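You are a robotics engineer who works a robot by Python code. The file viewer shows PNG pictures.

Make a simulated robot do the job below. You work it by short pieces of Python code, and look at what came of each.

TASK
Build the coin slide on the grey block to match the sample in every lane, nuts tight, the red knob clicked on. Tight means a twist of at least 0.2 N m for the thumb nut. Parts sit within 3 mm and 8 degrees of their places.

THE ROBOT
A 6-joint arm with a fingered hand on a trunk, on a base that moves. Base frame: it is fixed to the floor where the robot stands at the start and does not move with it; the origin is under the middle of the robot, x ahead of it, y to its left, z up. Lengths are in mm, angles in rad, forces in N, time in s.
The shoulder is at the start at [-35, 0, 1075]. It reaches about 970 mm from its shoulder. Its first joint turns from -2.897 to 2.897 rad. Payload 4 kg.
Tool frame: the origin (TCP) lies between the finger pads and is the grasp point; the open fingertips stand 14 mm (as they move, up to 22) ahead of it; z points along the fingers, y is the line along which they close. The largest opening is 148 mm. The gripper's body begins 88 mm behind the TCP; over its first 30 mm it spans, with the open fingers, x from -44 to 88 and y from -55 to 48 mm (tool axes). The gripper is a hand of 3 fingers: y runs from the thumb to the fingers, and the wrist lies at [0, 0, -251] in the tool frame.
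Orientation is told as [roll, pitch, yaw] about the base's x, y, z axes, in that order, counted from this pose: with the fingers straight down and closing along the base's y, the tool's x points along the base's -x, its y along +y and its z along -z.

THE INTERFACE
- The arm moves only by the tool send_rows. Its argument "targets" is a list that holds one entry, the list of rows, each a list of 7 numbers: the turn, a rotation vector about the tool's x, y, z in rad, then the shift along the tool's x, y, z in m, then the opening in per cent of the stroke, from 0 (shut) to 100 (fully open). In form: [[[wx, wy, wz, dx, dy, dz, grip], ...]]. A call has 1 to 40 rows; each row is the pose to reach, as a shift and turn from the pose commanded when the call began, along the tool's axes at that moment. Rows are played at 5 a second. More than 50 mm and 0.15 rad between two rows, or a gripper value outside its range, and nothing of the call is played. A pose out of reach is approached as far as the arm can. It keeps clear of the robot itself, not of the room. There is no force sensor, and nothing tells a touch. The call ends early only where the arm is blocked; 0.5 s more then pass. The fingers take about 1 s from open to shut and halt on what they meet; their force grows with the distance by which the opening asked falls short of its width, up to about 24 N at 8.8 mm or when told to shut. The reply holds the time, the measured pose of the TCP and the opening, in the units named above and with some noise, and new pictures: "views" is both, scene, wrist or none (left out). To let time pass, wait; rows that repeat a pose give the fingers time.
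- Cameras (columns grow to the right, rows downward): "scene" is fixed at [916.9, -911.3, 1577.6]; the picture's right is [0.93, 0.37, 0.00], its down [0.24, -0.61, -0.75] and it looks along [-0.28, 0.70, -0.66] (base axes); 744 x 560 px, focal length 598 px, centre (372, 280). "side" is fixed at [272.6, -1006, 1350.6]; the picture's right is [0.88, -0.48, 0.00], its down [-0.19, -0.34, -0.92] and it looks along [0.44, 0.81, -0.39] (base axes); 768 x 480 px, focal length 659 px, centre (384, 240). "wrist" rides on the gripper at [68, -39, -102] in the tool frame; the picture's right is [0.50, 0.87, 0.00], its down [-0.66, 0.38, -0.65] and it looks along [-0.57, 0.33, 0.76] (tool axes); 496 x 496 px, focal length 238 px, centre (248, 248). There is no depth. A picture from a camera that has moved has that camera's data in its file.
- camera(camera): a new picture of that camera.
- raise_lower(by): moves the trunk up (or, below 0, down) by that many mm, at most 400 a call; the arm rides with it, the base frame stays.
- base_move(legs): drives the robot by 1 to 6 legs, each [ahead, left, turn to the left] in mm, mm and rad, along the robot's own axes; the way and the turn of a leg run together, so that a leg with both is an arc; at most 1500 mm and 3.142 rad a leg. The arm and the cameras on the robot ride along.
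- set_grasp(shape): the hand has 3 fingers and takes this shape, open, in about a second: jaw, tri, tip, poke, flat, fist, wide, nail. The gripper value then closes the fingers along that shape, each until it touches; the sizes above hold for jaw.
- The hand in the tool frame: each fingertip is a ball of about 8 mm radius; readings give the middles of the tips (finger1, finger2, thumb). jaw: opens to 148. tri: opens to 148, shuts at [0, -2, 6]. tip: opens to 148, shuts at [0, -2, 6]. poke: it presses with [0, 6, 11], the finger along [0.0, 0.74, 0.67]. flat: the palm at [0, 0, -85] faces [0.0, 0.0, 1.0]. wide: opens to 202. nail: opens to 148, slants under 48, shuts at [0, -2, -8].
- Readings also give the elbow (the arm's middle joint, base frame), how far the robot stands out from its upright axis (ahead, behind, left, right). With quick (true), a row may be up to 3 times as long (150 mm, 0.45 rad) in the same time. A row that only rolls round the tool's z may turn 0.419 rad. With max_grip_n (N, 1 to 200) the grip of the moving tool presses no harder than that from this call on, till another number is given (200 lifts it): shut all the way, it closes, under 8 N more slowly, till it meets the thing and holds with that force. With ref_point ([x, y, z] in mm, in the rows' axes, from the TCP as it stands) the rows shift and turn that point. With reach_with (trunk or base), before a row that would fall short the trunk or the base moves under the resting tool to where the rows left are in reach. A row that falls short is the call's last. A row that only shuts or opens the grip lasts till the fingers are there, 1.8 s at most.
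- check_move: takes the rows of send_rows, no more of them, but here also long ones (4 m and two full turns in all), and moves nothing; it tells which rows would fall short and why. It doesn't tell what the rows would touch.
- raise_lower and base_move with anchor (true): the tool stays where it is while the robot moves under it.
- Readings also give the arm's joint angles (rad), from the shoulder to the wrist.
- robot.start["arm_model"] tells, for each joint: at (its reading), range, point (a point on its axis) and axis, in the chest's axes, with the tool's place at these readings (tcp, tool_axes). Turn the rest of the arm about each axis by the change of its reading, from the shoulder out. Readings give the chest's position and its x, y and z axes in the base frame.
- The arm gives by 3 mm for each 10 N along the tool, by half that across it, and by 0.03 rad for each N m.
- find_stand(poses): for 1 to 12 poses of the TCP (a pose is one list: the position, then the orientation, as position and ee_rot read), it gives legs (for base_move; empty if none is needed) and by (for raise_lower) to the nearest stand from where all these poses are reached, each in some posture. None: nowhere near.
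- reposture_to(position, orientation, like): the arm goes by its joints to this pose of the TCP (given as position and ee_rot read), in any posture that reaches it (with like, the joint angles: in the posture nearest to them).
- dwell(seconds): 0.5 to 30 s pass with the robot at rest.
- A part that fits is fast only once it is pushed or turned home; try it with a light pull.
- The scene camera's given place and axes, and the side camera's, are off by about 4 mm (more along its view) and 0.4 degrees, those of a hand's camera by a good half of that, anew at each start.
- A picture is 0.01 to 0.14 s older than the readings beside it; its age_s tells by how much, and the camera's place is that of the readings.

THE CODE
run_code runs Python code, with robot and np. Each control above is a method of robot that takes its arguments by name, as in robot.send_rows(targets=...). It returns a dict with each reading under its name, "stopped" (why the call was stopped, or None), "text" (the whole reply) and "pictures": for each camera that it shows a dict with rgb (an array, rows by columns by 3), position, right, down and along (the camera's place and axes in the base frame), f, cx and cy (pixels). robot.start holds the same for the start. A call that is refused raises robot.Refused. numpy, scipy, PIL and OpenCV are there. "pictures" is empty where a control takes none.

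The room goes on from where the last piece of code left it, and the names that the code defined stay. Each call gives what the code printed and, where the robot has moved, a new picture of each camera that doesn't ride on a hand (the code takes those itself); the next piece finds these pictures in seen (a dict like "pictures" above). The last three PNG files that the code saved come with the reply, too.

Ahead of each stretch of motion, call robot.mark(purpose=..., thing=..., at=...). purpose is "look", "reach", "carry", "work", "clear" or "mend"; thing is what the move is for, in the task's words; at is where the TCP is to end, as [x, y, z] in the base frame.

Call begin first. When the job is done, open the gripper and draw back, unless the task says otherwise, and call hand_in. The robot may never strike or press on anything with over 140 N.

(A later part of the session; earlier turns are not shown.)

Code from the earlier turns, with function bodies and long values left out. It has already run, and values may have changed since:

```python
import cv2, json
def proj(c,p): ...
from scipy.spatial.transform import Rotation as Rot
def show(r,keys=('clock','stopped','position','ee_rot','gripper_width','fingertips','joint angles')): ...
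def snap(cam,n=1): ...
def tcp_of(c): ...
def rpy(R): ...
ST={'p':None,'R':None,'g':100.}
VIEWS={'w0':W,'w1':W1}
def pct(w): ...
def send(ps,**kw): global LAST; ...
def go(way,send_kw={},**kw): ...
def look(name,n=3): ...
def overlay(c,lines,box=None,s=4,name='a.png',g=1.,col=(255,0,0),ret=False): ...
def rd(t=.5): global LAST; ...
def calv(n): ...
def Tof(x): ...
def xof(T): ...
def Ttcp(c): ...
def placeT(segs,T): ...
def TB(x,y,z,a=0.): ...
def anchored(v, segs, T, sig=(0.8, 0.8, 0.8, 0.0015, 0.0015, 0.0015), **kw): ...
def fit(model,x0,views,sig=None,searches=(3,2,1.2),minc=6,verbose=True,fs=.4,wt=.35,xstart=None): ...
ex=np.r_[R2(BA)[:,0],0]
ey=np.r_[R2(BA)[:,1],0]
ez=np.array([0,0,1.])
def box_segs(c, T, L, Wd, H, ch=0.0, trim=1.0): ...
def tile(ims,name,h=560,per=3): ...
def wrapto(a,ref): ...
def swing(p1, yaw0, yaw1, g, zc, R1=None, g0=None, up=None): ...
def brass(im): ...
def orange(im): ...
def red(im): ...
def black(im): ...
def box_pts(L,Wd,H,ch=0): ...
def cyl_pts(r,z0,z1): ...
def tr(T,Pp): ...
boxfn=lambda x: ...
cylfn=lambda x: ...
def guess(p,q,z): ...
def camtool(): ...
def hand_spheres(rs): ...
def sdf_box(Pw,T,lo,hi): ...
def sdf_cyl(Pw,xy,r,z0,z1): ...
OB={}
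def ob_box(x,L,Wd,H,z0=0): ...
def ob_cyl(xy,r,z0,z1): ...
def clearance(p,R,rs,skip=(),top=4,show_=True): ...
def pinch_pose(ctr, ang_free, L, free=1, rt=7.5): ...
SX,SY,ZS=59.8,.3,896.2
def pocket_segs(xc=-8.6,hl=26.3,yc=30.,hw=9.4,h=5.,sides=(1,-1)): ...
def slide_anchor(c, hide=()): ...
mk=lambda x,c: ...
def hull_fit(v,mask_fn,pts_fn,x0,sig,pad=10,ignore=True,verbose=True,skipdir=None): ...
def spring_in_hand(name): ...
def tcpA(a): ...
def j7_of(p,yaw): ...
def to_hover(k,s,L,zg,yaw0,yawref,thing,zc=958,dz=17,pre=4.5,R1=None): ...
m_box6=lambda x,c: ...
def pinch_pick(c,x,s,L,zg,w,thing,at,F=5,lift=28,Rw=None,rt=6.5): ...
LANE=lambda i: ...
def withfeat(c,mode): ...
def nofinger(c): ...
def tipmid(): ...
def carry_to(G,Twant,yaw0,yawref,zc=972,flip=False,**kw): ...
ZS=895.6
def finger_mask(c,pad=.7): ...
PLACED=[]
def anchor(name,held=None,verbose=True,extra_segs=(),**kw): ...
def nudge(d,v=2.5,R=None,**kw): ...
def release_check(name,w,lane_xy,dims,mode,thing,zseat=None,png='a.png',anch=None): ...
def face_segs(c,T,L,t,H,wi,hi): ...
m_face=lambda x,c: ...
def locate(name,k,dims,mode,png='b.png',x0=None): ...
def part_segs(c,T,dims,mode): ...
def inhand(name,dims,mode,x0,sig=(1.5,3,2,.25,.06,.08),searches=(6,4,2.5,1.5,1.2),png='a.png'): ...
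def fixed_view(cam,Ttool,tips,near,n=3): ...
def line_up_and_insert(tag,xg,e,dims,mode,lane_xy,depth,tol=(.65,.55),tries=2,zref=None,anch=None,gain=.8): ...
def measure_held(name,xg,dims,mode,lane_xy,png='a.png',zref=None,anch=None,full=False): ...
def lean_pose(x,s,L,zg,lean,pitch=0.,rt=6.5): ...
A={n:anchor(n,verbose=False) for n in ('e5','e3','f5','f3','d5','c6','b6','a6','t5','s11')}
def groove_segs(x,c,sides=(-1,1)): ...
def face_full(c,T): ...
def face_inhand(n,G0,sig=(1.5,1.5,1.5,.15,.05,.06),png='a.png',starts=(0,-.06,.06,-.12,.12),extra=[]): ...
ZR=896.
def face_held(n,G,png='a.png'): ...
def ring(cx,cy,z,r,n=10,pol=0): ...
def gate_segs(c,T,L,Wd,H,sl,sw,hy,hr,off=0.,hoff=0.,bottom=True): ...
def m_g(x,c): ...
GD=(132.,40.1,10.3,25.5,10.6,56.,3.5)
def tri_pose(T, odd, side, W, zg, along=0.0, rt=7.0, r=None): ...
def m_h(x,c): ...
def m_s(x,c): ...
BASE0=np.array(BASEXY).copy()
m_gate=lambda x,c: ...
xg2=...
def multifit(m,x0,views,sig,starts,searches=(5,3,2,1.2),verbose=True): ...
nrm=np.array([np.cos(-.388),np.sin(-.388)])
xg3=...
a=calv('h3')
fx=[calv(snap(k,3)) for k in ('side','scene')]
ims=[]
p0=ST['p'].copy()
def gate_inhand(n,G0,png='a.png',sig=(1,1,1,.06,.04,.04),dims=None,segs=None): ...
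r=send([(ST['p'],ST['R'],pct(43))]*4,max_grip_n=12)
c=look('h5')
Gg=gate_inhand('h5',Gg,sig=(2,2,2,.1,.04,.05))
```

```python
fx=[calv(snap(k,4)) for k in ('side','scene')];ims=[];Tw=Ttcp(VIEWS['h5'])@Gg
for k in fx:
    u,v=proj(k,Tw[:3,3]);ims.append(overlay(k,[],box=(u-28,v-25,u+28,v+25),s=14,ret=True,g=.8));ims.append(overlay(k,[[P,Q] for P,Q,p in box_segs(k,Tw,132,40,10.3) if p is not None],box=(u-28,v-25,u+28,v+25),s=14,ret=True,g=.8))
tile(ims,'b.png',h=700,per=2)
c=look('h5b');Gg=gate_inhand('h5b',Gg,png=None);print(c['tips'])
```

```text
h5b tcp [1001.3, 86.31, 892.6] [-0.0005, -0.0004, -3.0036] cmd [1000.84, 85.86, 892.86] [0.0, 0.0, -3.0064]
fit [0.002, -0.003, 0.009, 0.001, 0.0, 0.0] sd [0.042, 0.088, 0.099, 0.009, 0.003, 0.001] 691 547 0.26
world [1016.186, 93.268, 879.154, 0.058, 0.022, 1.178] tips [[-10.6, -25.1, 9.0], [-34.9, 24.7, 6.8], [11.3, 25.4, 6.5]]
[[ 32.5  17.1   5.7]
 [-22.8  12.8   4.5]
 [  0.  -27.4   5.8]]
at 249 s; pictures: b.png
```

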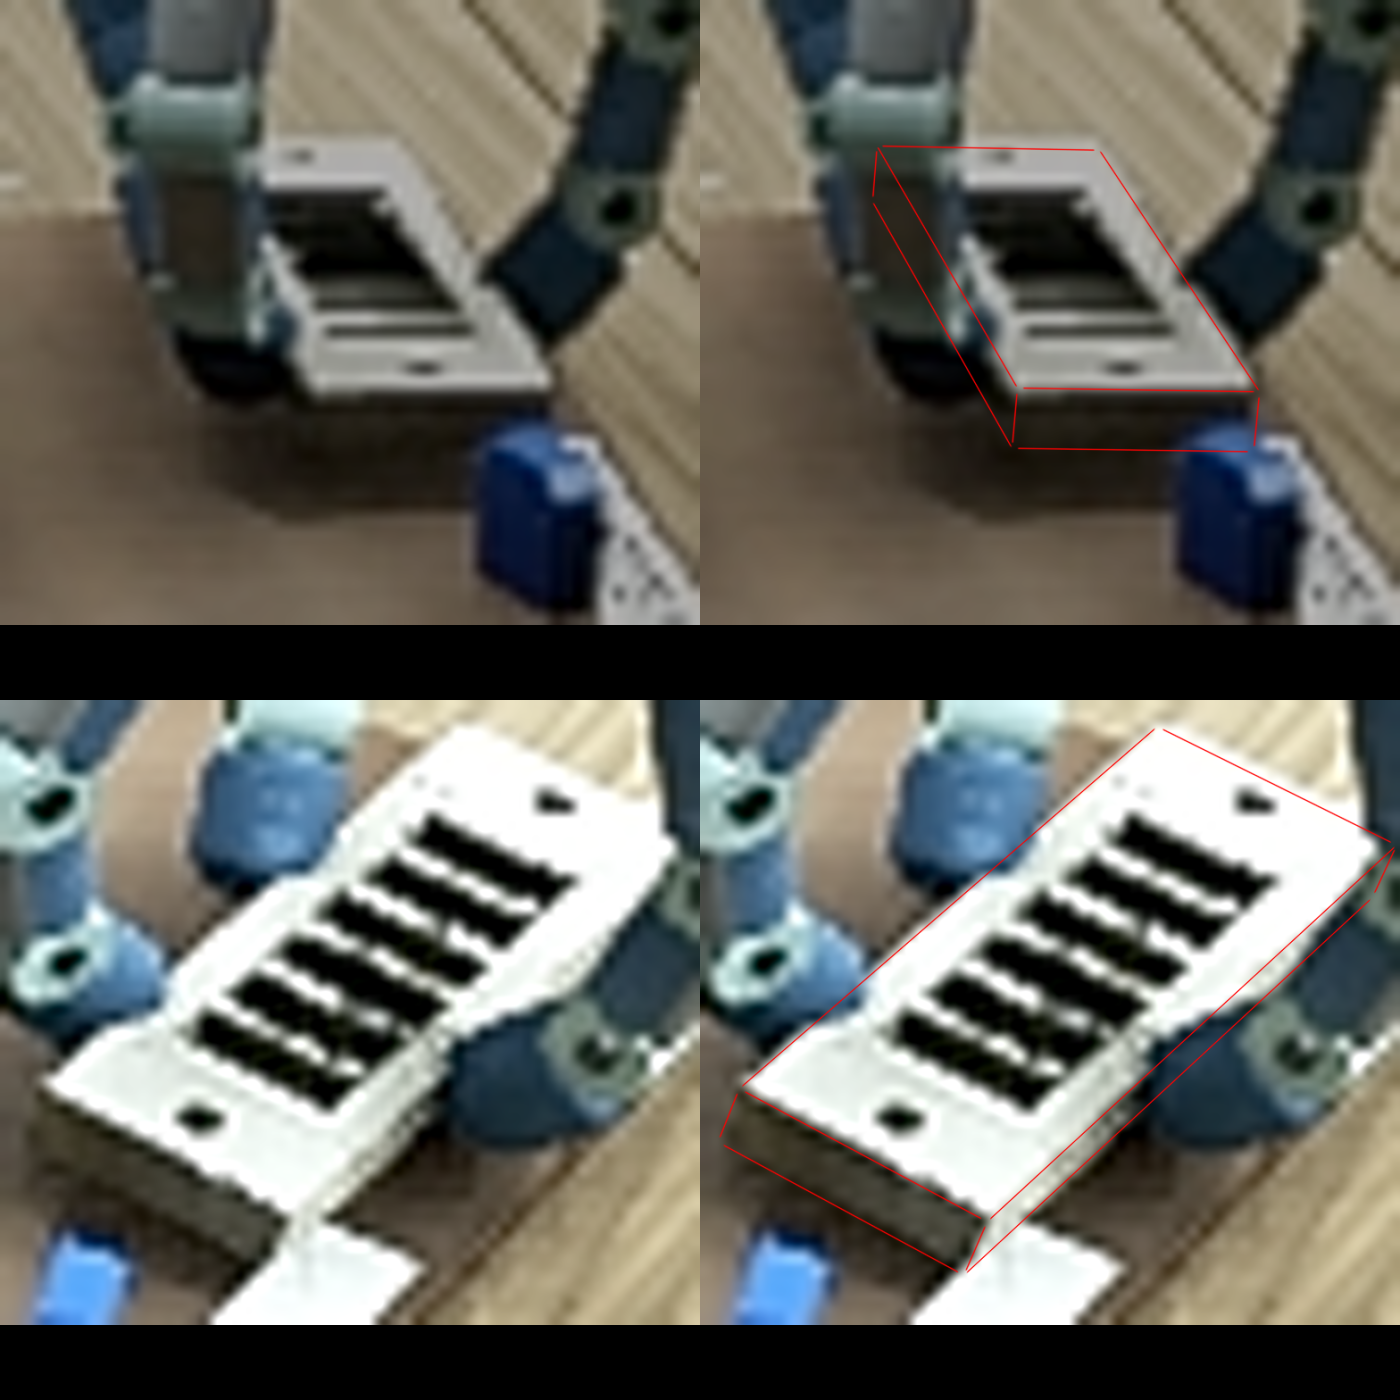

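```python
del OB['gate']
r=go([(ST['p']+[0,0,42],ST['R'],ST['g'])],v=12,acc=5,v0=3,v1=3,send_kw=dict(views='none'));show(r,('position','gripper_width','fingertips'))
r=robot.base_move(legs=[[-5.,-168.,0.]]);print(r['text']);LAST=r
c=look('h6');ST['p'],ST['R']=tcp_of(c)
Gg=gate_inhand('h6',Gg)
```

```text
{'position': [1001.6, 86.2, 935.4], 'gripper_width': 46.1, 'fingertips': [[30.5, 18.7, 5.8], [-23.1, 8.0, 3.4], [-0.2, -27.2, 5.4]]}
clock: 253.6
position: [948.0, -71.8, 935.5]
ee_rot: [0.0, 0.001, -2.999]
gripper_width: 46.7
shape: jaw
fingertips: [[31.9, 17.6, 6.0], [-20.8, 7.4, 2.2], [-0.3, -26.9, 4.1]]
joint angles: [-0.052, 0.962, 0.0, 0.593, -0.009, 1.419, 1.189]
elbow: [610.1, 10.9, 1201.9]
trunk travel left (down, up): [-227.0, 90.0]
robot x, y, heading: [299.1, 87.4, -0.292]
stands out: [740.0, 302.0, 366.0, 260.0]
chest position: [238.2, 103.6, 1079.5]
chest axes: [[0.944, -0.2842, -0.1677], [0.2883, 0.9575, 0.0], [0.1606, -0.0483, 0.9858]]
h6 tcp [948.39, -72.01, 935.32] [-0.0002, 0.0011, -2.9987] cmd [1000.84, 85.86, 934.86] [0.0, 0.0, -3.0064]
fit [0.187, -0.495, -0.154, -0.005, 0.035, -0.019] sd [0.039, 0.084, 0.1, 0.009, 0.002, 0.001] 639 572 0.16
world [963.782, -64.991, 921.702, 0.051, 0.057, 1.165] tips [[-11.3, -24.6, 8.3], [-30.3, 25.7, 8.4], [9.7, 26.1, 8.8]]
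a.png box 60 40 440 400 scale 2.4
at 254 s; pictures: scene, side, a.png
```

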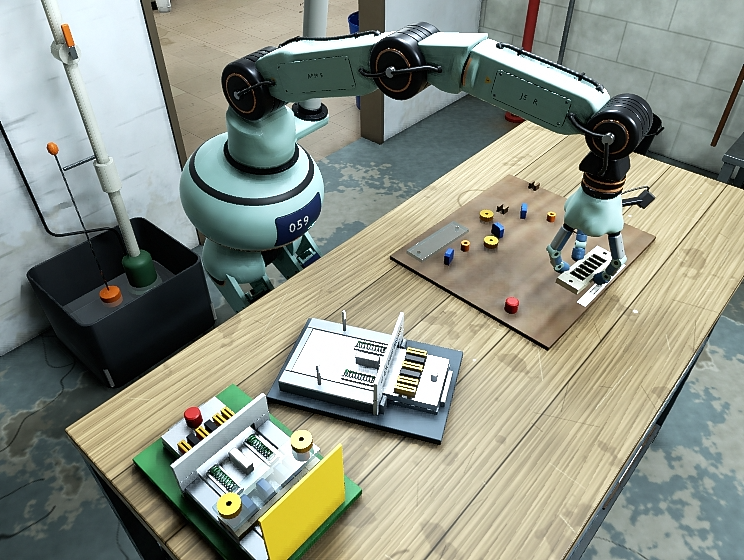

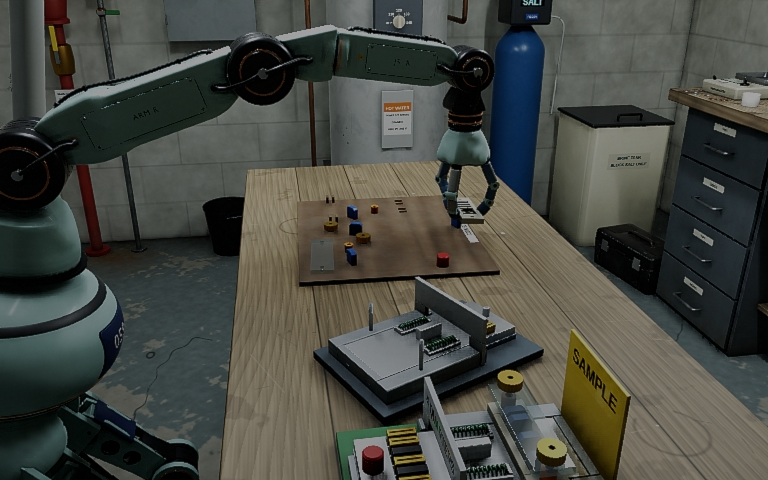

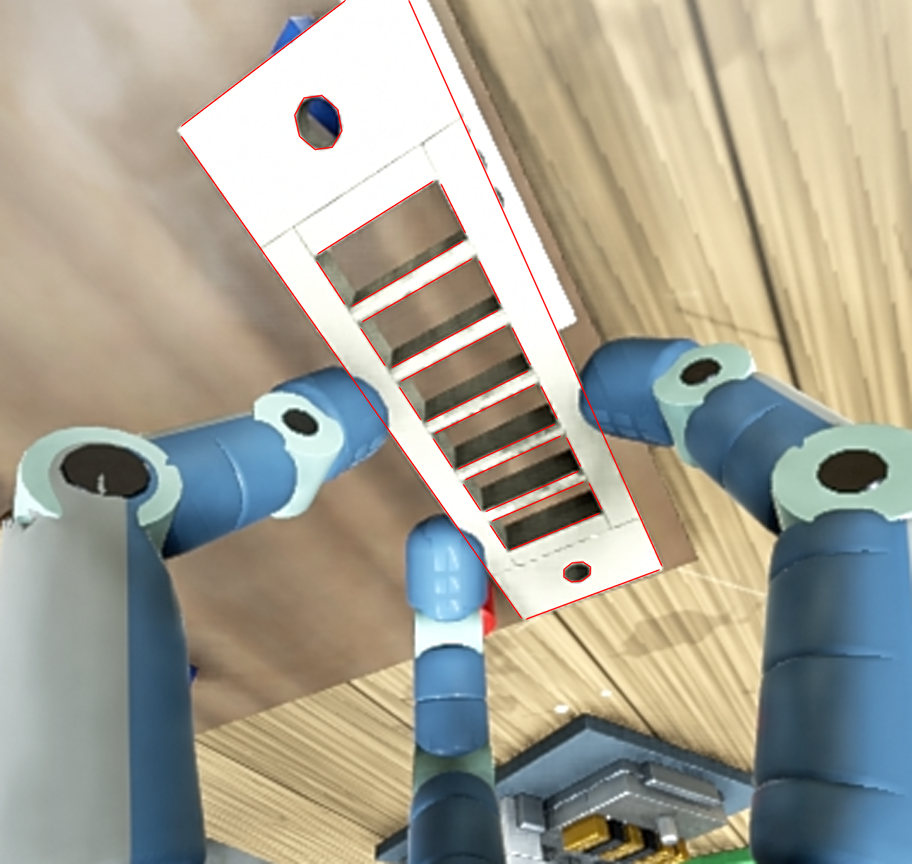

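```python
BASEXY=BASE0+[-2,-.9]
r=rd(1.);show(r,('clock','gripper_width','fingertips'))
c=look('h7');Gg=gate_inhand('h7',Gg,png=None)
```

```text
{'clock': 254.6, 'gripper_width': 47.1, 'fingertips': [[32.3, 17.4, 5.8], [-21.2, 8.4, 2.9], [-0.3, -26.9, 4.1]]}
h7 tcp [948.3, -72.1, 935.31] [-0.0002, 0.0012, -2.9987] cmd [948.39, -72.01, 935.32] [-0.0002, 0.0011, -2.9987]
fit [0.425, -0.009, 0.047, 0.007, 0.001, 0.021] sd [0.038, 0.085, 0.1, 0.008, 0.002, 0.001] 704 583 0.18
world [963.863, -64.695, 921.721, 0.059, 0.058, 1.186] tips [[-11.9, -24.6, 8.6], [-31.2, 26.2, 7.3], [9.8, 26.0, 8.6]]
at 255 s; pictures: scene, side
```

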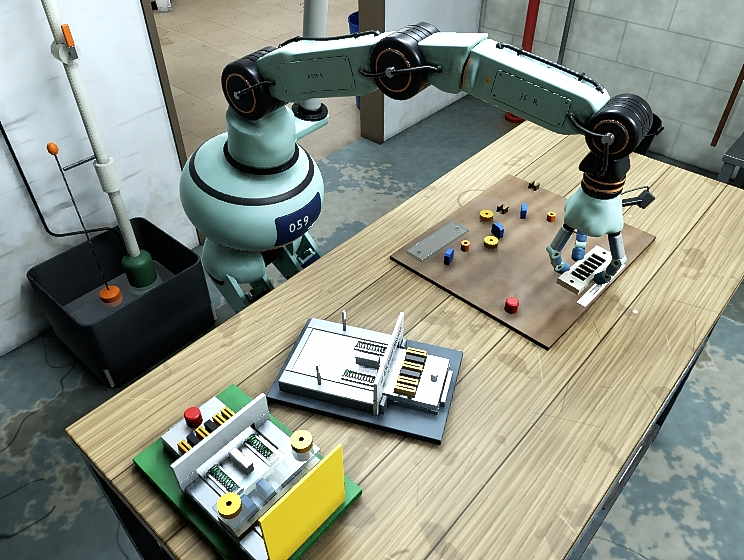

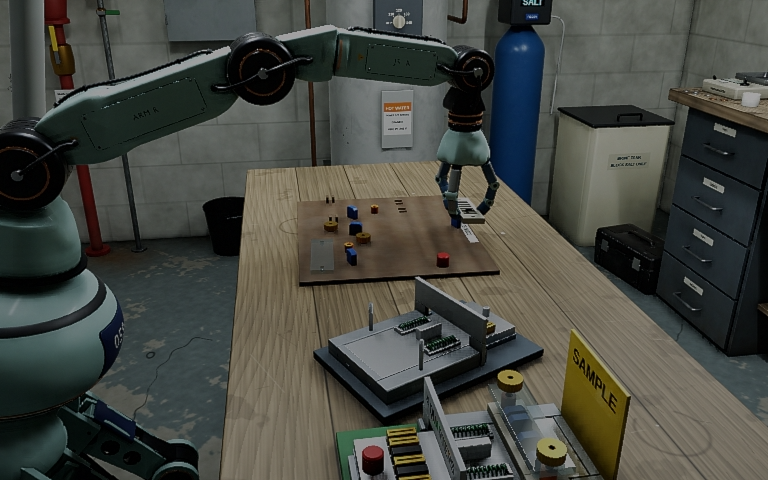

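```python
def stud_segs(c,xy,r,z0,z1):
    P=np.r_[xy,0];o=c['position'][:2]-P[:2];d=np.linalg.norm(o);e=o/d;n=np.array([-e[1],e[0]]);S_=[]
    for k in (-1,1):
        q=P[:2]+r*(k*n*np.sqrt(1-(r/d)**2)+e*r/d);S_.append((np.r_[q,z0],np.r_[q,z1],0))
    return S_
for n in ('f3','f5','d3','d5','t5','e3','b6','a6','c6','s11'):
    if n not in A: A[n]=anchor(n,verbose=False)
ims=[]
for n,a in A.items():
    for s in (-1,1):
        P=TB(0,s*56,930)[:3,3];u,v=proj(a,P)
        if 15<u<481 and 15<v<481 and (P-a['position'])@a['along']>0 and not finger_mask(a)[int(v),int(u)]:
            L=[[p,q] for p,q,_ in stud_segs(a,P[:2],3,897,938)+placeT(ring(0,s*56,938,3,10),TB(0,0,0))]
            im=overlay(a,L,box=(u-30,v-30,u+30,v+30),s=7,ret=True,g=.9);cv2.putText(im,'%s %d'%(n,s),(5,20),0,.7,(255,0,0),2);ims.append(im)
for k in ('side','scene'):
    k=calv(snap(k,4))
    for s in (-1,1):
        P=TB(0,s*56,922)[:3,3];u,v=proj(k,P);L=[[p,q] for p,q,_ in stud_segs(k,P[:2],3,897,938)+placeT(ring(0,s*56,938,3,10),TB(0,0,0))]
        ims.append(overlay(k,L,box=(u-20,v-20,u+20,v+20),s=10,ret=True,g=.9))
tile(ims,'a.png',h=400,per=4)
```

```text
at 255 s; pictures: a.png
```

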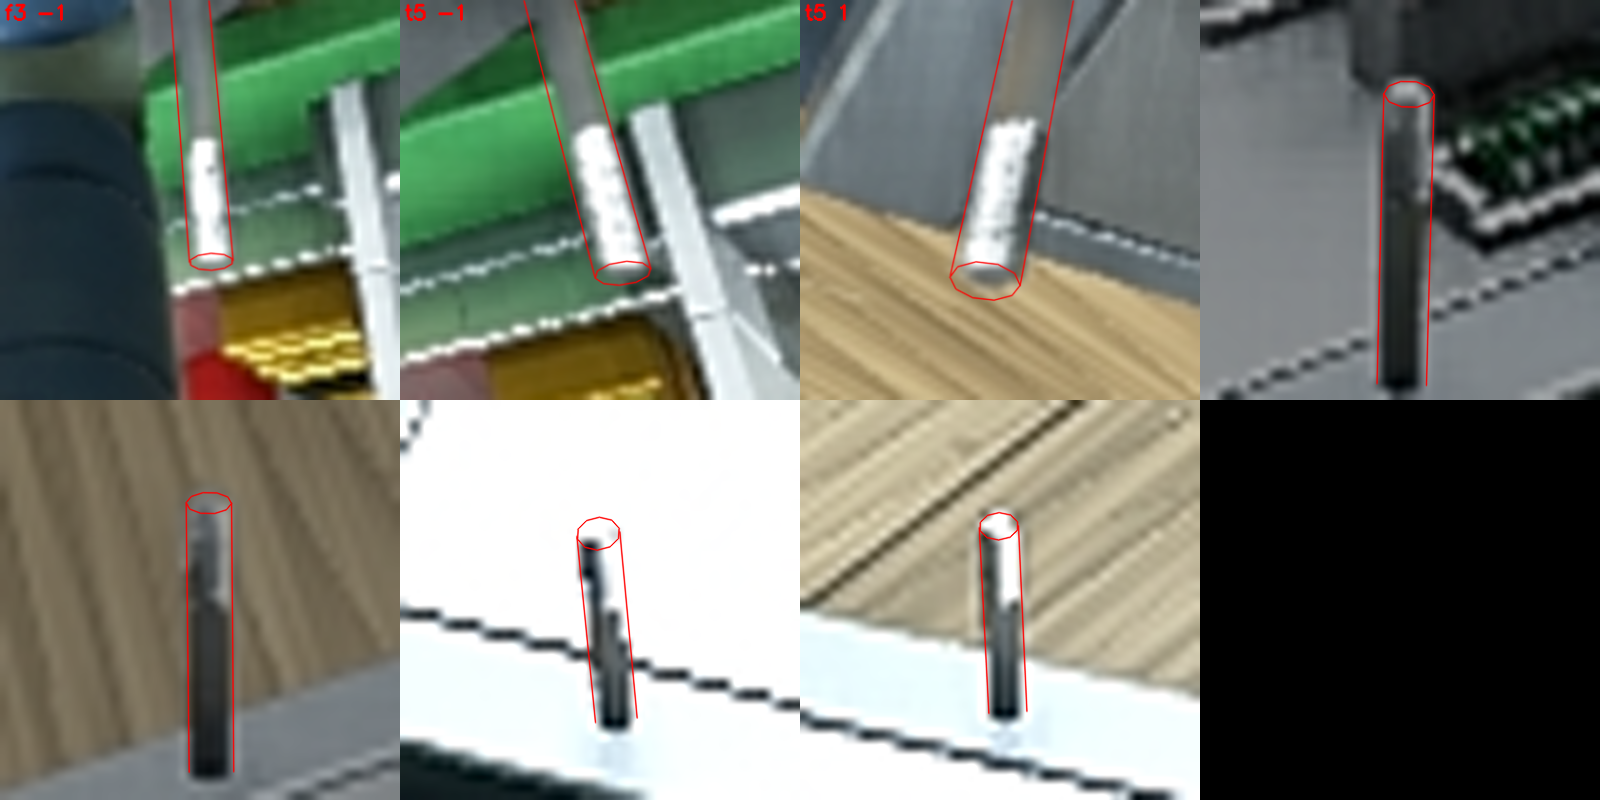

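```python
ZT=938.
def anchor2(name,held=(),verbose=False,occ=(),extra=(),**kw):
    c=calv(name);Tf=TB(88.6,.5,874.2,np.pi/2)
    c['occl']=[tr(T,box_pts(d[0]+1.5,d[1]+1.5,d[2]+2)) for T,d in PLACED]+list(held)+list(occ)+[tr(TB(SX+96.5,SY,ZS),cyl_pts(6.5,0,15))]
    c['occl']+=[tr(Tf,box_pts(145,8,36)+[0,0,36])]+[tr(Tf,box_pts(27,8,38)+[k*58.8,0,0]) for k in (-1,1)]+[tr(TB(0,k*56,ZR),cyl_pts(4,0,43)) for k in (-1,1)]
    hr,hf,hw=109.7,110.1,44.6;Z=TB(0,0,ZS);Zi=np.linalg.inv(Z)
    segs=[((SX-hr+1,SY+k*hw,0),(SX+hf,SY+k*hw,0),0) for k in (-1,1)]+[((SX+hf,SY-hw,0),(SX+hf,SY+hw,0),0),((SX-hr,SY-hw+2,0),(SX-hr,SY+hw-2,0),0)]
    segs+=[((-70,85,-20.6),(186,85,-20.6),0),((-70,-85,-20.6),(186,-85,-20.6),0),((186.3,-84,-20.6),(186.3,84,-20.6),0)]
    segs+=[((84.4,k*49,.4),(84.4,k*66,.4),0) for k in (-1,1)]+[((-50,k*67.7,.4),(82,k*67.7,.4),0) for k in (-1,1)]
    own=[]
    for T,d in ((TB(53.9,.9,ZS),(35.2,10.1,16.4)),(TB(50.2,SY+29,ZS),(51.6,16.3,4.5)),(TB(50.2,SY-29,ZS),(51.6,16.3,4.5))):
        own+=[g for g in placeT(box_segs(c,T,*d),Zi) if g[2] is not None and min(g[0][2],g[1][2])>2]
    segs+=own+list(extra)
    a=anchored(c,segs,Z,searches=(4,2.5,1.5,1.2),verbose=verbose,**kw);a['segs']=placeT(segs,Z);a['occl']=[];a['info']=dict(fit.info);return a
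def gate_held(n,G,zref=ZT,png='a.png',dims=None,segs=None,H=10.3):
    Tw0=Ttcp(VIEWS[n])@G
    a=anchor2(n,held=[tr(Tw0,box_pts(135,43,H+2)-[0,0,1])],verbose=True);Tw=tcpA(a)@G;Ti=np.linalg.inv(TB(0,0,zref))
    holes=tr(Ti@Tw,[[-56,0,0],[56,0,0]]);holes=holes[np.argsort(holes[:,1])]-[[0,-56,0],[0,56,0]];print('holes off the studs (-y,+y)',holes.round(2).tolist(),'pose',xof(Ti@Tw).round(3).tolist())
    sg=lambda k:[[P,Q] for P,Q,p in (segs or gate_segs)(k,Tw,*(dims or GD)) if p is not None]
    st=[[P,Q] for s in (-1,1) for P,Q,p in placeT(ring(0,s*56,ZT,2.6,10),TB(0,0,0))]
    u,v=proj(a,TB(0,56,Tw[2,3]+H*.7)[:3,3])
    ims=[overlay(a,sg(a)+[[P,Q] for P,Q,p in a['segs']],box=(0,0,496,430),s=1.7,ret=True,g=.9),overlay(a,st+[[P,Q] for P,Q,p in placeT(ring(56,0,0,3.5,10)+ring(-56,0,0,3.5,10),Tw)],box=(u-22,v-20,u+22,v+20),s=16,ret=True,g=.8)]
    for k in ('side','scene'):
        k=calv(snap(k,3));u,v=proj(k,Tw[:3,3]);ims.append(overlay(k,[[P,Q] for P,Q,p in box_segs(k,Tw,132,40,H) if p is not None],box=(u-55,v-45,u+55,v+55),s=7,ret=True,g=.9))
    if png: tile(ims,png,h=720,per=2)
    return holes,Tw,a
T=TB(0,0,ZT+4,np.pi/2)@np.linalg.inv(Gg);pd,Rd=T[:3,3],T[:3,:3];print(pd,rpy(Rd))
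way=swing(pd,-3.0,wrapto(rpy(Rd)[2],-2.5),ST['g'],985,Rd)
r=go(way,v=30,acc=7,v0=4,v1=2.5);show(r)
c=look('h8');Gg=gate_inhand('h8',Gg,png=None);holes,Tw,a=gate_held('h8',Gg)
```

```text
[ 623.3 -389.   954.1] [-0.   0.1 -2.5]
{'clock': 259.9, 'stopped': None, 'position': [623.0, -389.0, 954.0], 'ee_rot': [-0.021, 0.08, -2.525], 'gripper_width': 46.7, 'fingertips': [[30.9, 18.8, 5.9], [-22.2, 7.2, 2.8], [-0.7, -26.2, 4.4]], 'joint angles': [0.707, 0.613, 0.0, 1.293, 0.206, 1.138, -0.129]}
h8 tcp [621.66, -389.9, 953.34] [-0.0204, 0.0762, -2.5262] cmd [623.34, -388.96, 954.13] [-0.0203, 0.0813, -2.5252]
fit [-0.762, -0.034, 0.029, 0.004, -0.007, -0.042] sd [0.036, 0.087, 0.096, 0.009, 0.002, 0.001] 703 628 0.18
world [632.884, -376.2, 941.16, 0.008, -0.004, 1.616] tips [[-12.0, -24.5, 8.5], [-31.0, 26.5, 7.5], [8.8, 26.4, 8.0]]
fit [-0.501, -1.548, -0.333, -0.001, 0.0, -0.001] sd [0.252, 0.206, 0.18, 0.001, 0.001, 0.001] n 541 med px 0.24
holes off the studs (-y,+y) [[-3.41, 0.0, 3.18], [1.3, -0.1, 3.73]] pose [-1.056, -0.049, 3.457, 0.008, -0.005, 1.529]
at 260 s; pictures: scene, side, a.png
```

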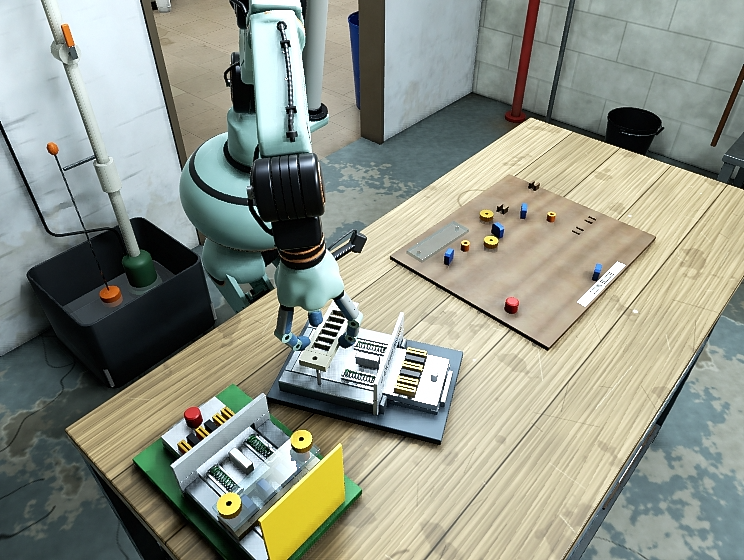

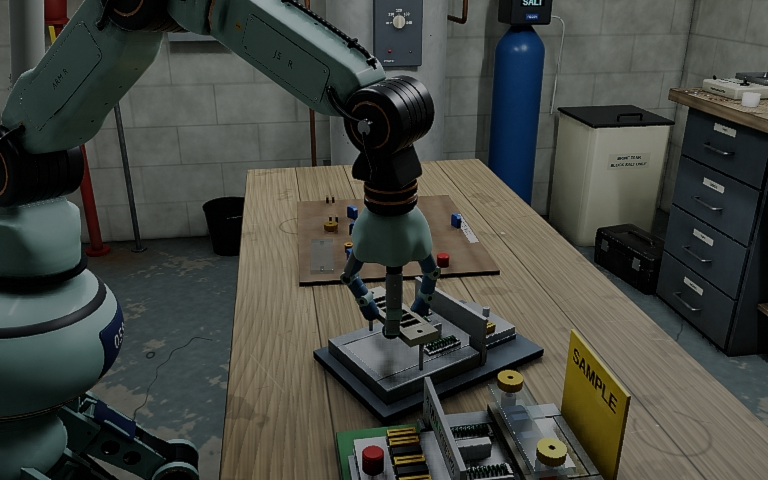

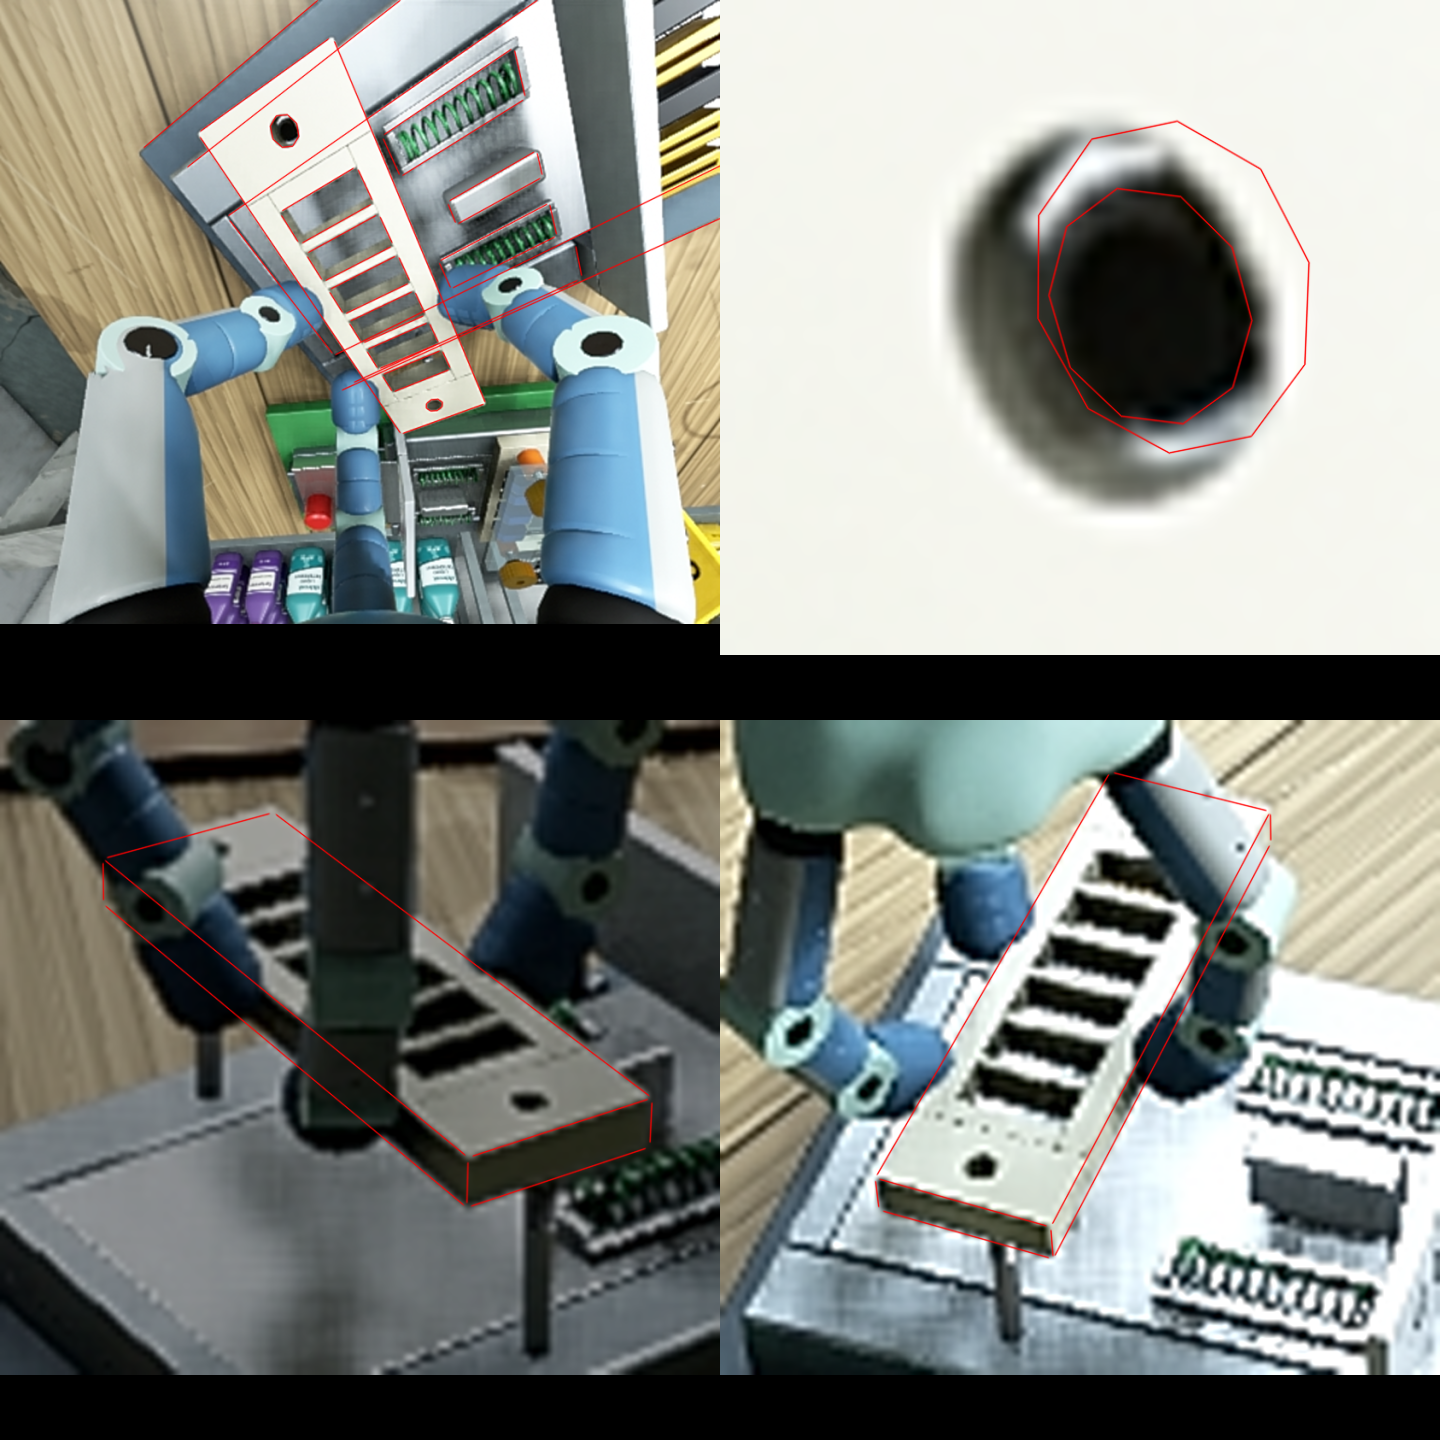

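```python
def move_held(Tw,d,dyaw=0.,v=2.,rv=None,n=None,**kw):
    # shift the held part by d (block axes) and turn it about its own middle
    Q=Rot.from_rotvec(np.array([0,0,dyaw])+(0 if rv is None else rv[0]*ex+rv[1]*ey)).as_matrix();ctr=Tw[:3,3]
    pd=ctr+Q@(ST['p']-ctr)+d[0]*ex+d[1]*ey+d[2]*ez;Rd=Q@ST['R'];p0=ST['p'].copy();Ra=ST['R'];w_=Rot.from_matrix(Ra.T@Rd).as_rotvec()
    n=n or max(int(np.ceil(max(np.linalg.norm(pd-p0)/v,np.linalg.norm(w_)/.03))),1)
    return send([(p0+(pd-p0)*(i+1)/n,Ra@Rot.from_rotvec(w_*(i+1)/n).as_matrix(),ST['g']) for i in range(n)],**kw)
r=move_held(Tw,[1.0,0,-1.8],.033);show(r,('gripper_width','fingertips'))
c=look('h9');Gg=gate_inhand('h9',Gg,png=None);holes,Tw,a=gate_held('h9',Gg)
```

```text
{'gripper_width': 47.2, 'fingertips': [[31.4, 17.8, 5.1], [-22.2, 7.2, 2.8], [-0.7, -26.2, 4.4]]}
h9 tcp [622.94, -388.59, 952.86] [-0.0191, 0.0766, -2.4915] cmd [624.82, -389.19, 952.33] [-0.0203, 0.0813, -2.4922]
fit [0.379, 0.017, 0.058, 0.001, 0.002, 0.019] sd [0.036, 0.086, 0.098, 0.009, 0.002, 0.001] 703 635 0.2
world [633.649, -374.143, 940.741, 0.008, -0.002, 1.67] tips [[-11.8, -24.1, 9.3], [-30.9, 27.1, 7.3], [8.9, 26.3, 7.9]]
fit [-0.205, -0.469, -0.075, -0.001, -0.0, 0.0] sd [0.249, 0.207, 0.187, 0.001, 0.001, 0.001] n 525 med px 0.24
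holes off the studs (-y,+y) [[-0.03, 0.91, 2.65], [-1.21, 0.9, 2.93]] pose [-0.619, 0.905, 2.79, 0.008, -0.002, 1.581]
at 261 s; pictures: scene, side, a.png
```

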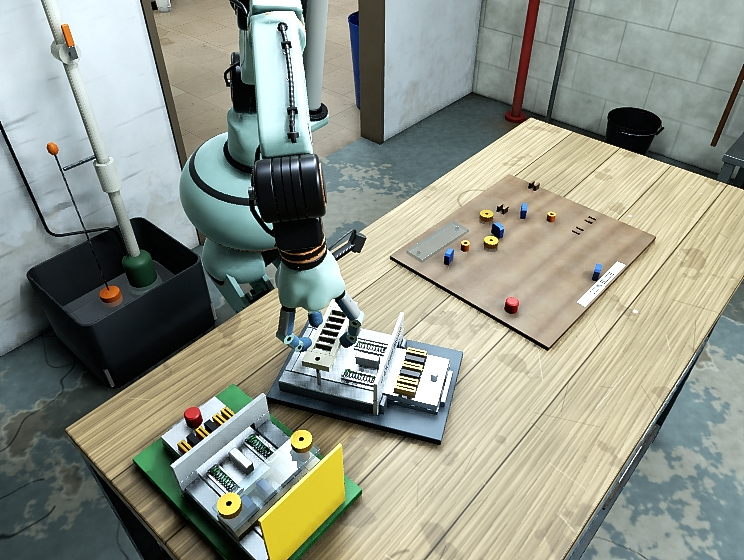

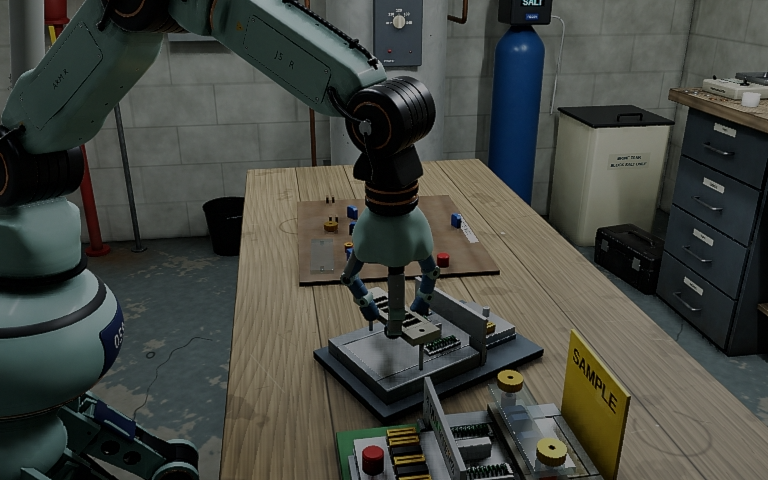

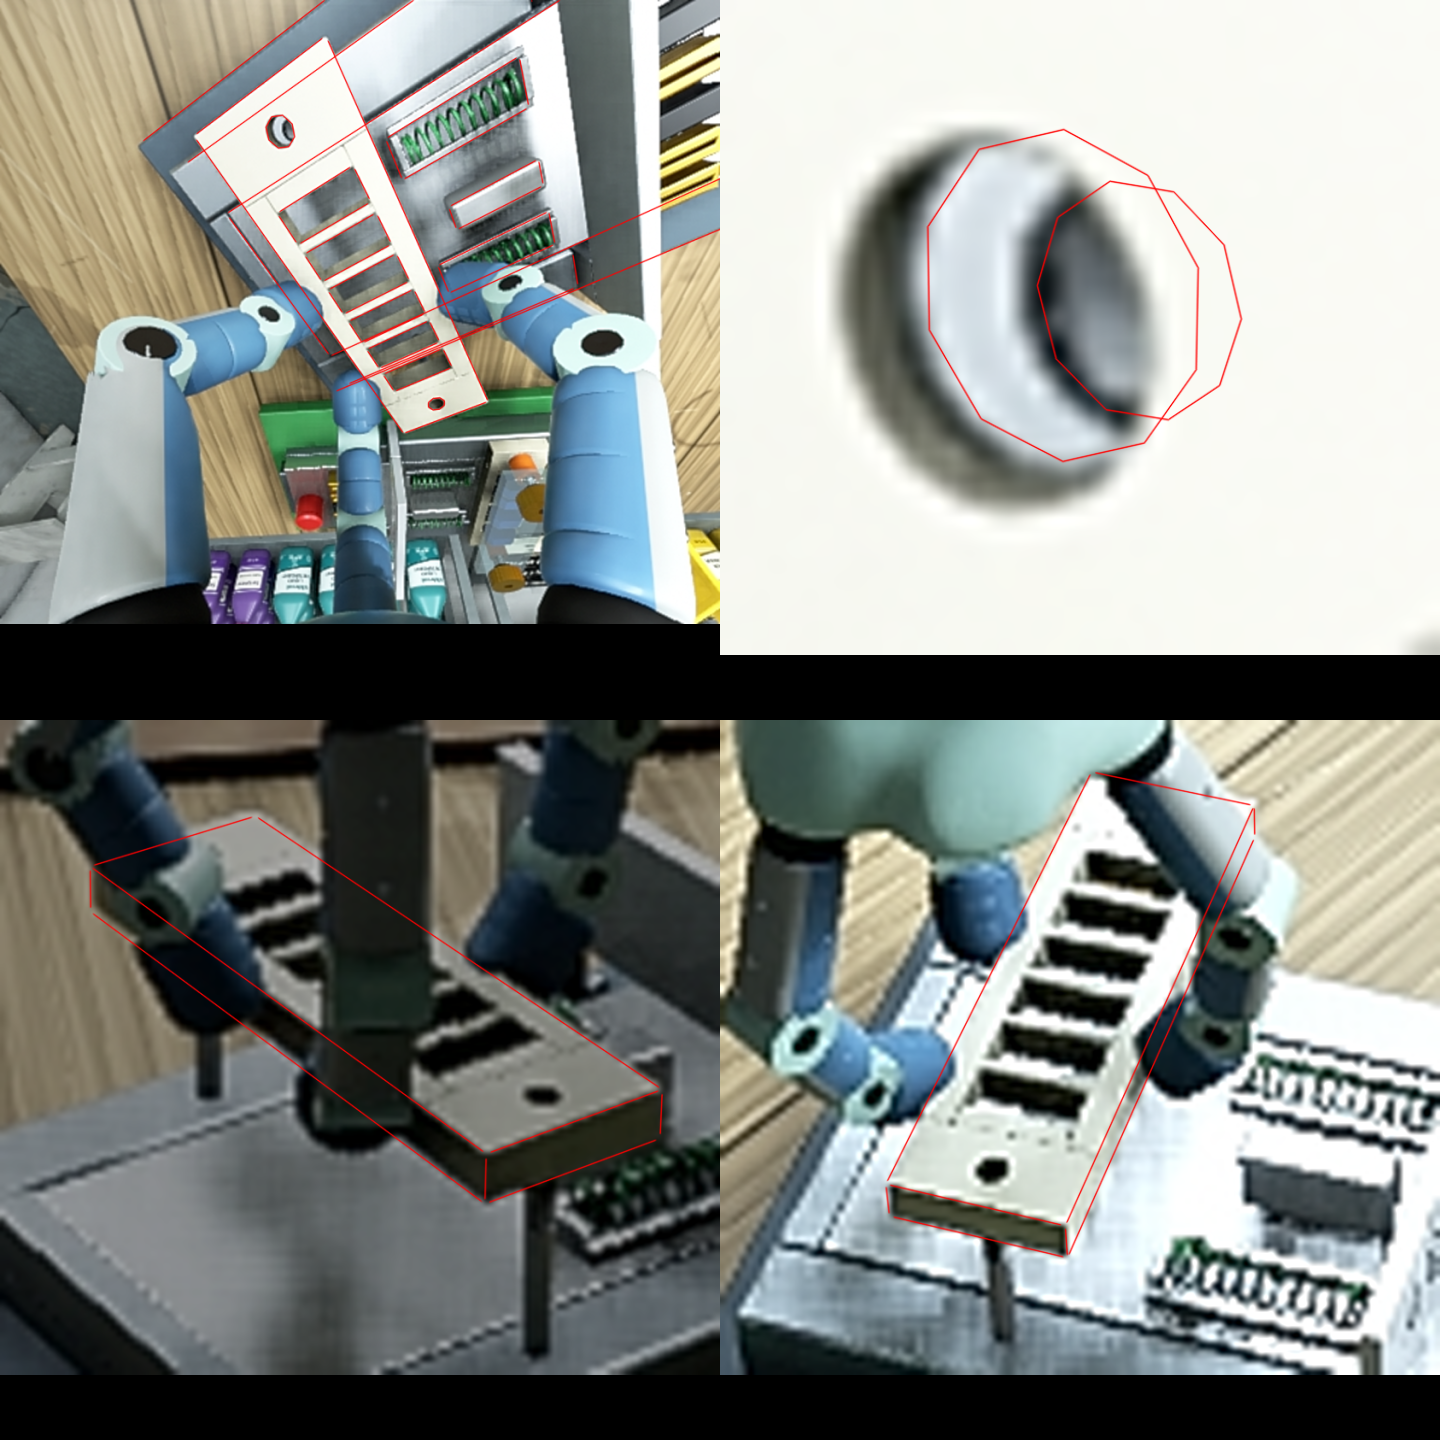

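```python
r=move_held(Tw,[.6,-.9,-1.5],-.006);show(r,('gripper_width','fingertips'))
c=look('h10');Gg=gate_inhand('h10',Gg,png=None);holes,Tw,a=gate_held('h10',Gg)
if np.linalg.norm(holes[:,:2],axis=1).max()<1.0:
    m=holes.mean(0);r=move_held(Tw,[-.4*m[0],-.4*m[1],-m[2]-4.5],0,v=2.);show(r,('gripper_width','fingertips'))
    c=look('h11');Gg=gate_inhand('h11',Gg,png=None);holes,Tw,a=gate_held('h11',Gg)
```

```text
{'gripper_width': 46.3, 'fingertips': [[32.4, 17.9, 5.2], [-21.4, 8.7, 2.8], [-0.7, -26.2, 4.4]]}
h10 tcp [624.71, -389.15, 950.96] [-0.0189, 0.0768, -2.5015] cmd [625.4, -389.98, 950.83] [-0.0203, 0.0813, -2.4982]
fit [0.501, -0.142, -0.094, 0.001, -0.002, 0.024] sd [0.036, 0.085, 0.098, 0.008, 0.002, 0.001] 707 619 0.2
world [635.664, -374.296, 938.747, 0.009, -0.004, 1.683] tips [[-12.4, -24.6, 9.4], [-31.6, 26.5, 7.5], [9.0, 26.2, 8.0]]
fit [0.409, -0.523, -0.514, -0.001, -0.001, 0.0] sd [0.245, 0.205, 0.182, 0.001, 0.001, 0.001] n 524 med px 0.25
holes off the studs (-y,+y) [[2.11, 0.7, 0.97], [-0.64, 0.67, 1.51]] pose [0.733, 0.683, 1.242, 0.009, -0.005, 1.595]
at 261 s; pictures: scene, side, a.png
```

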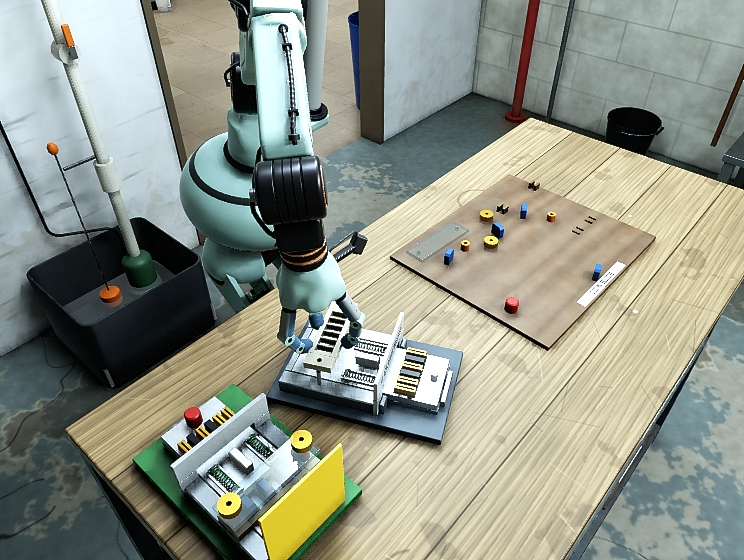

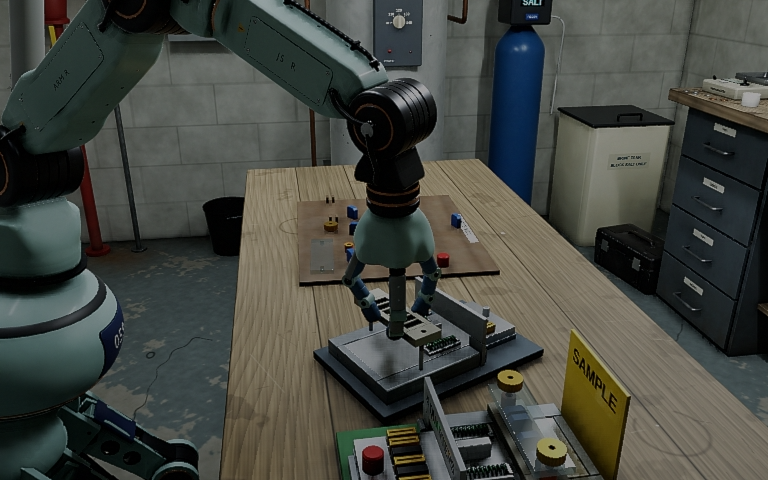

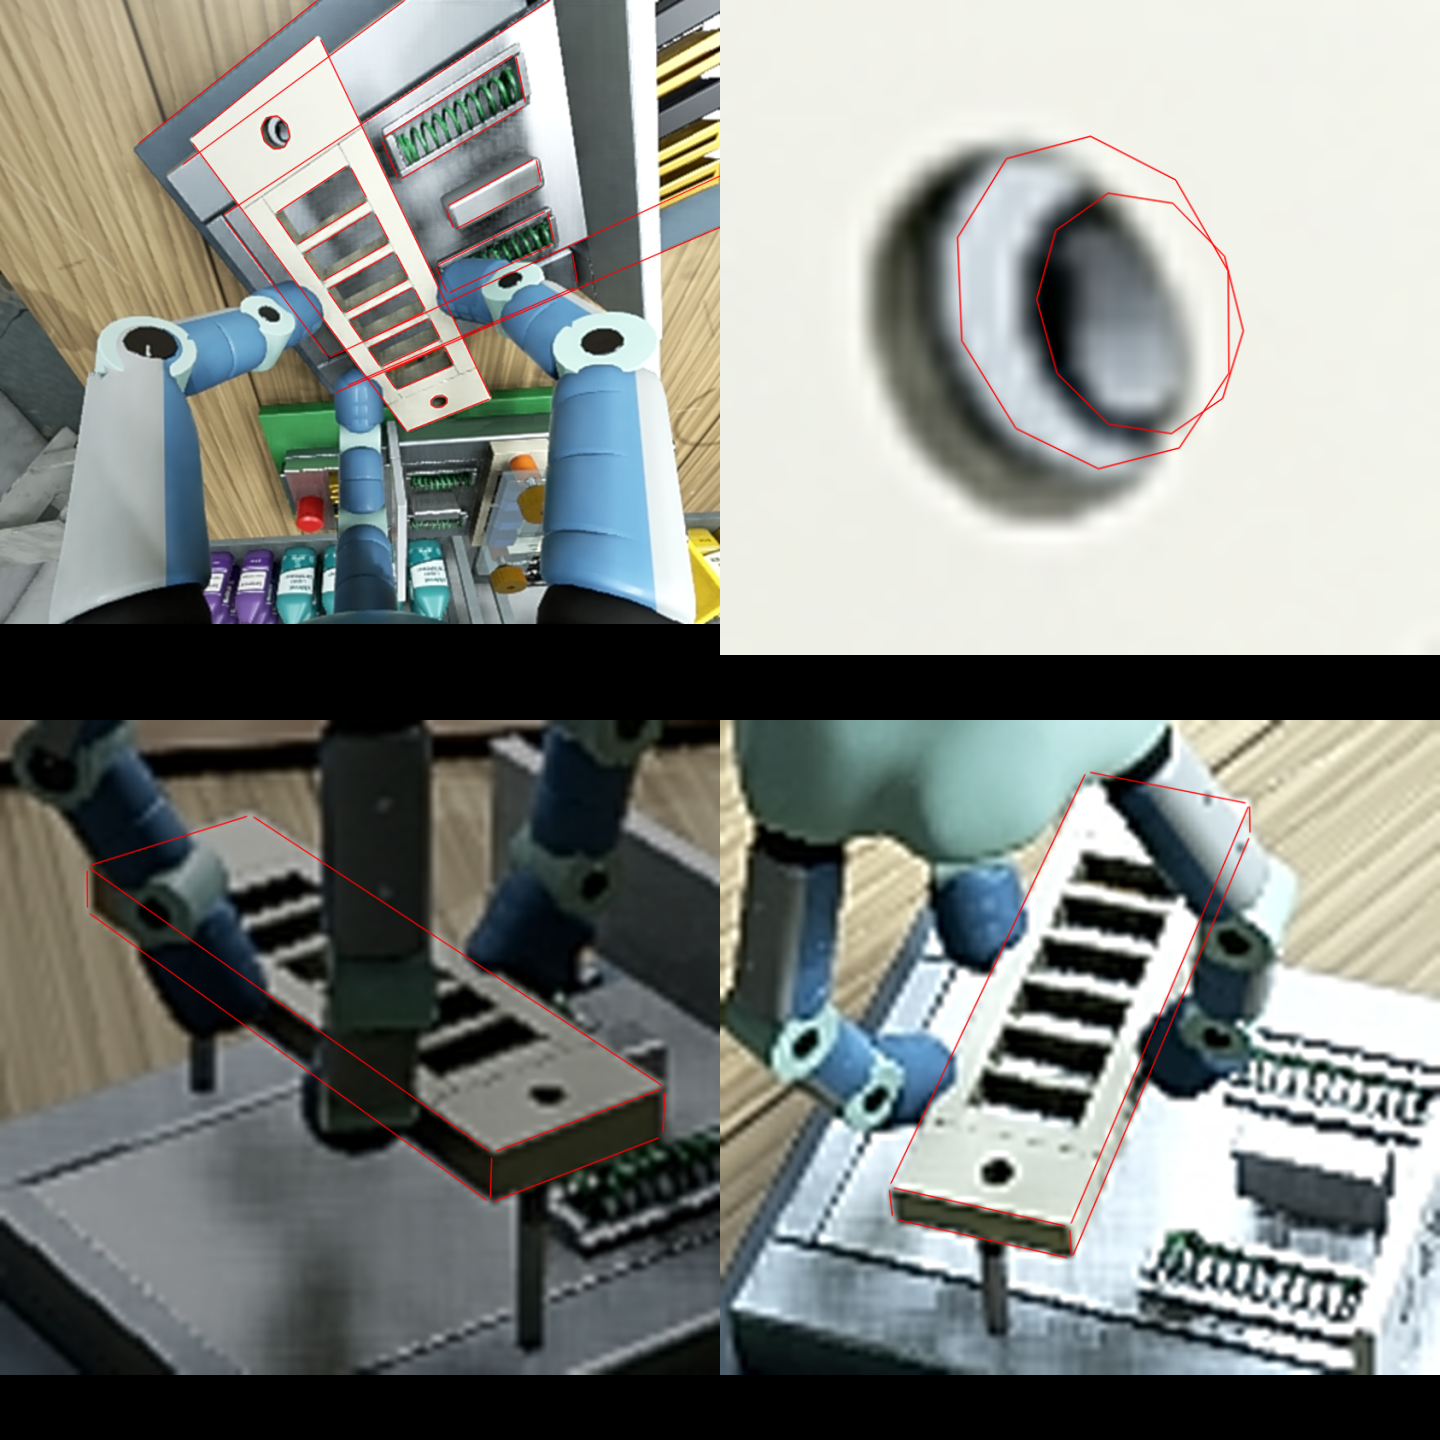

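```python
p0=ST['p'].copy();d=-.75*ex-.35*ey
r=send([(p0+d*f+[0,0,-z],ST['R'],ST['g']) for f,z in ((1,.3),(1,1),(1,1.8),(1,2.6),(1,3.4),(1,4.0))]);show(r,('position','gripper_width','fingertips'))
c=look('h11');Gg=gate_inhand('h11',Gg,png=None,sig=(1,1,1.5,.06,.04,.04));holes,Tw,a=gate_held('h11',Gg)
```

```text
{'position': [624.3, -389.5, 946.5], 'gripper_width': 46.2, 'fingertips': [[32.4, 17.9, 5.2], [-21.4, 8.7, 2.8], [-0.7, -26.2, 4.4]]}
h11 tcp [623.76, -389.16, 945.13] [-0.0199, 0.0783, -2.5019] cmd [624.69, -390.4, 946.83] [-0.0203, 0.0813, -2.4982]
fit [-0.238, -0.19, -0.002, -0.004, -0.007, -0.01] sd [0.036, 0.086, 0.099, 0.008, 0.002, 0.001] 700 626 0.2
world [634.937, -374.502, 932.946, 0.004, -0.013, 1.673] tips [[-11.9, -24.6, 9.4], [-31.6, 26.4, 7.9], [9.0, 26.4, 8.1]]
fit [0.784, 0.079, -1.386, 0.0, -0.001, 0.001] sd [0.245, 0.201, 0.177, 0.001, 0.001, 0.001] n 523 med px 0.29
holes off the studs (-y,+y) [[0.3, -0.08, -4.36], [-1.25, -0.1, -2.94]] pose [-0.477, -0.092, -3.651, 0.004, -0.013, 1.585]
at 263 s; pictures: scene, side, a.png
```

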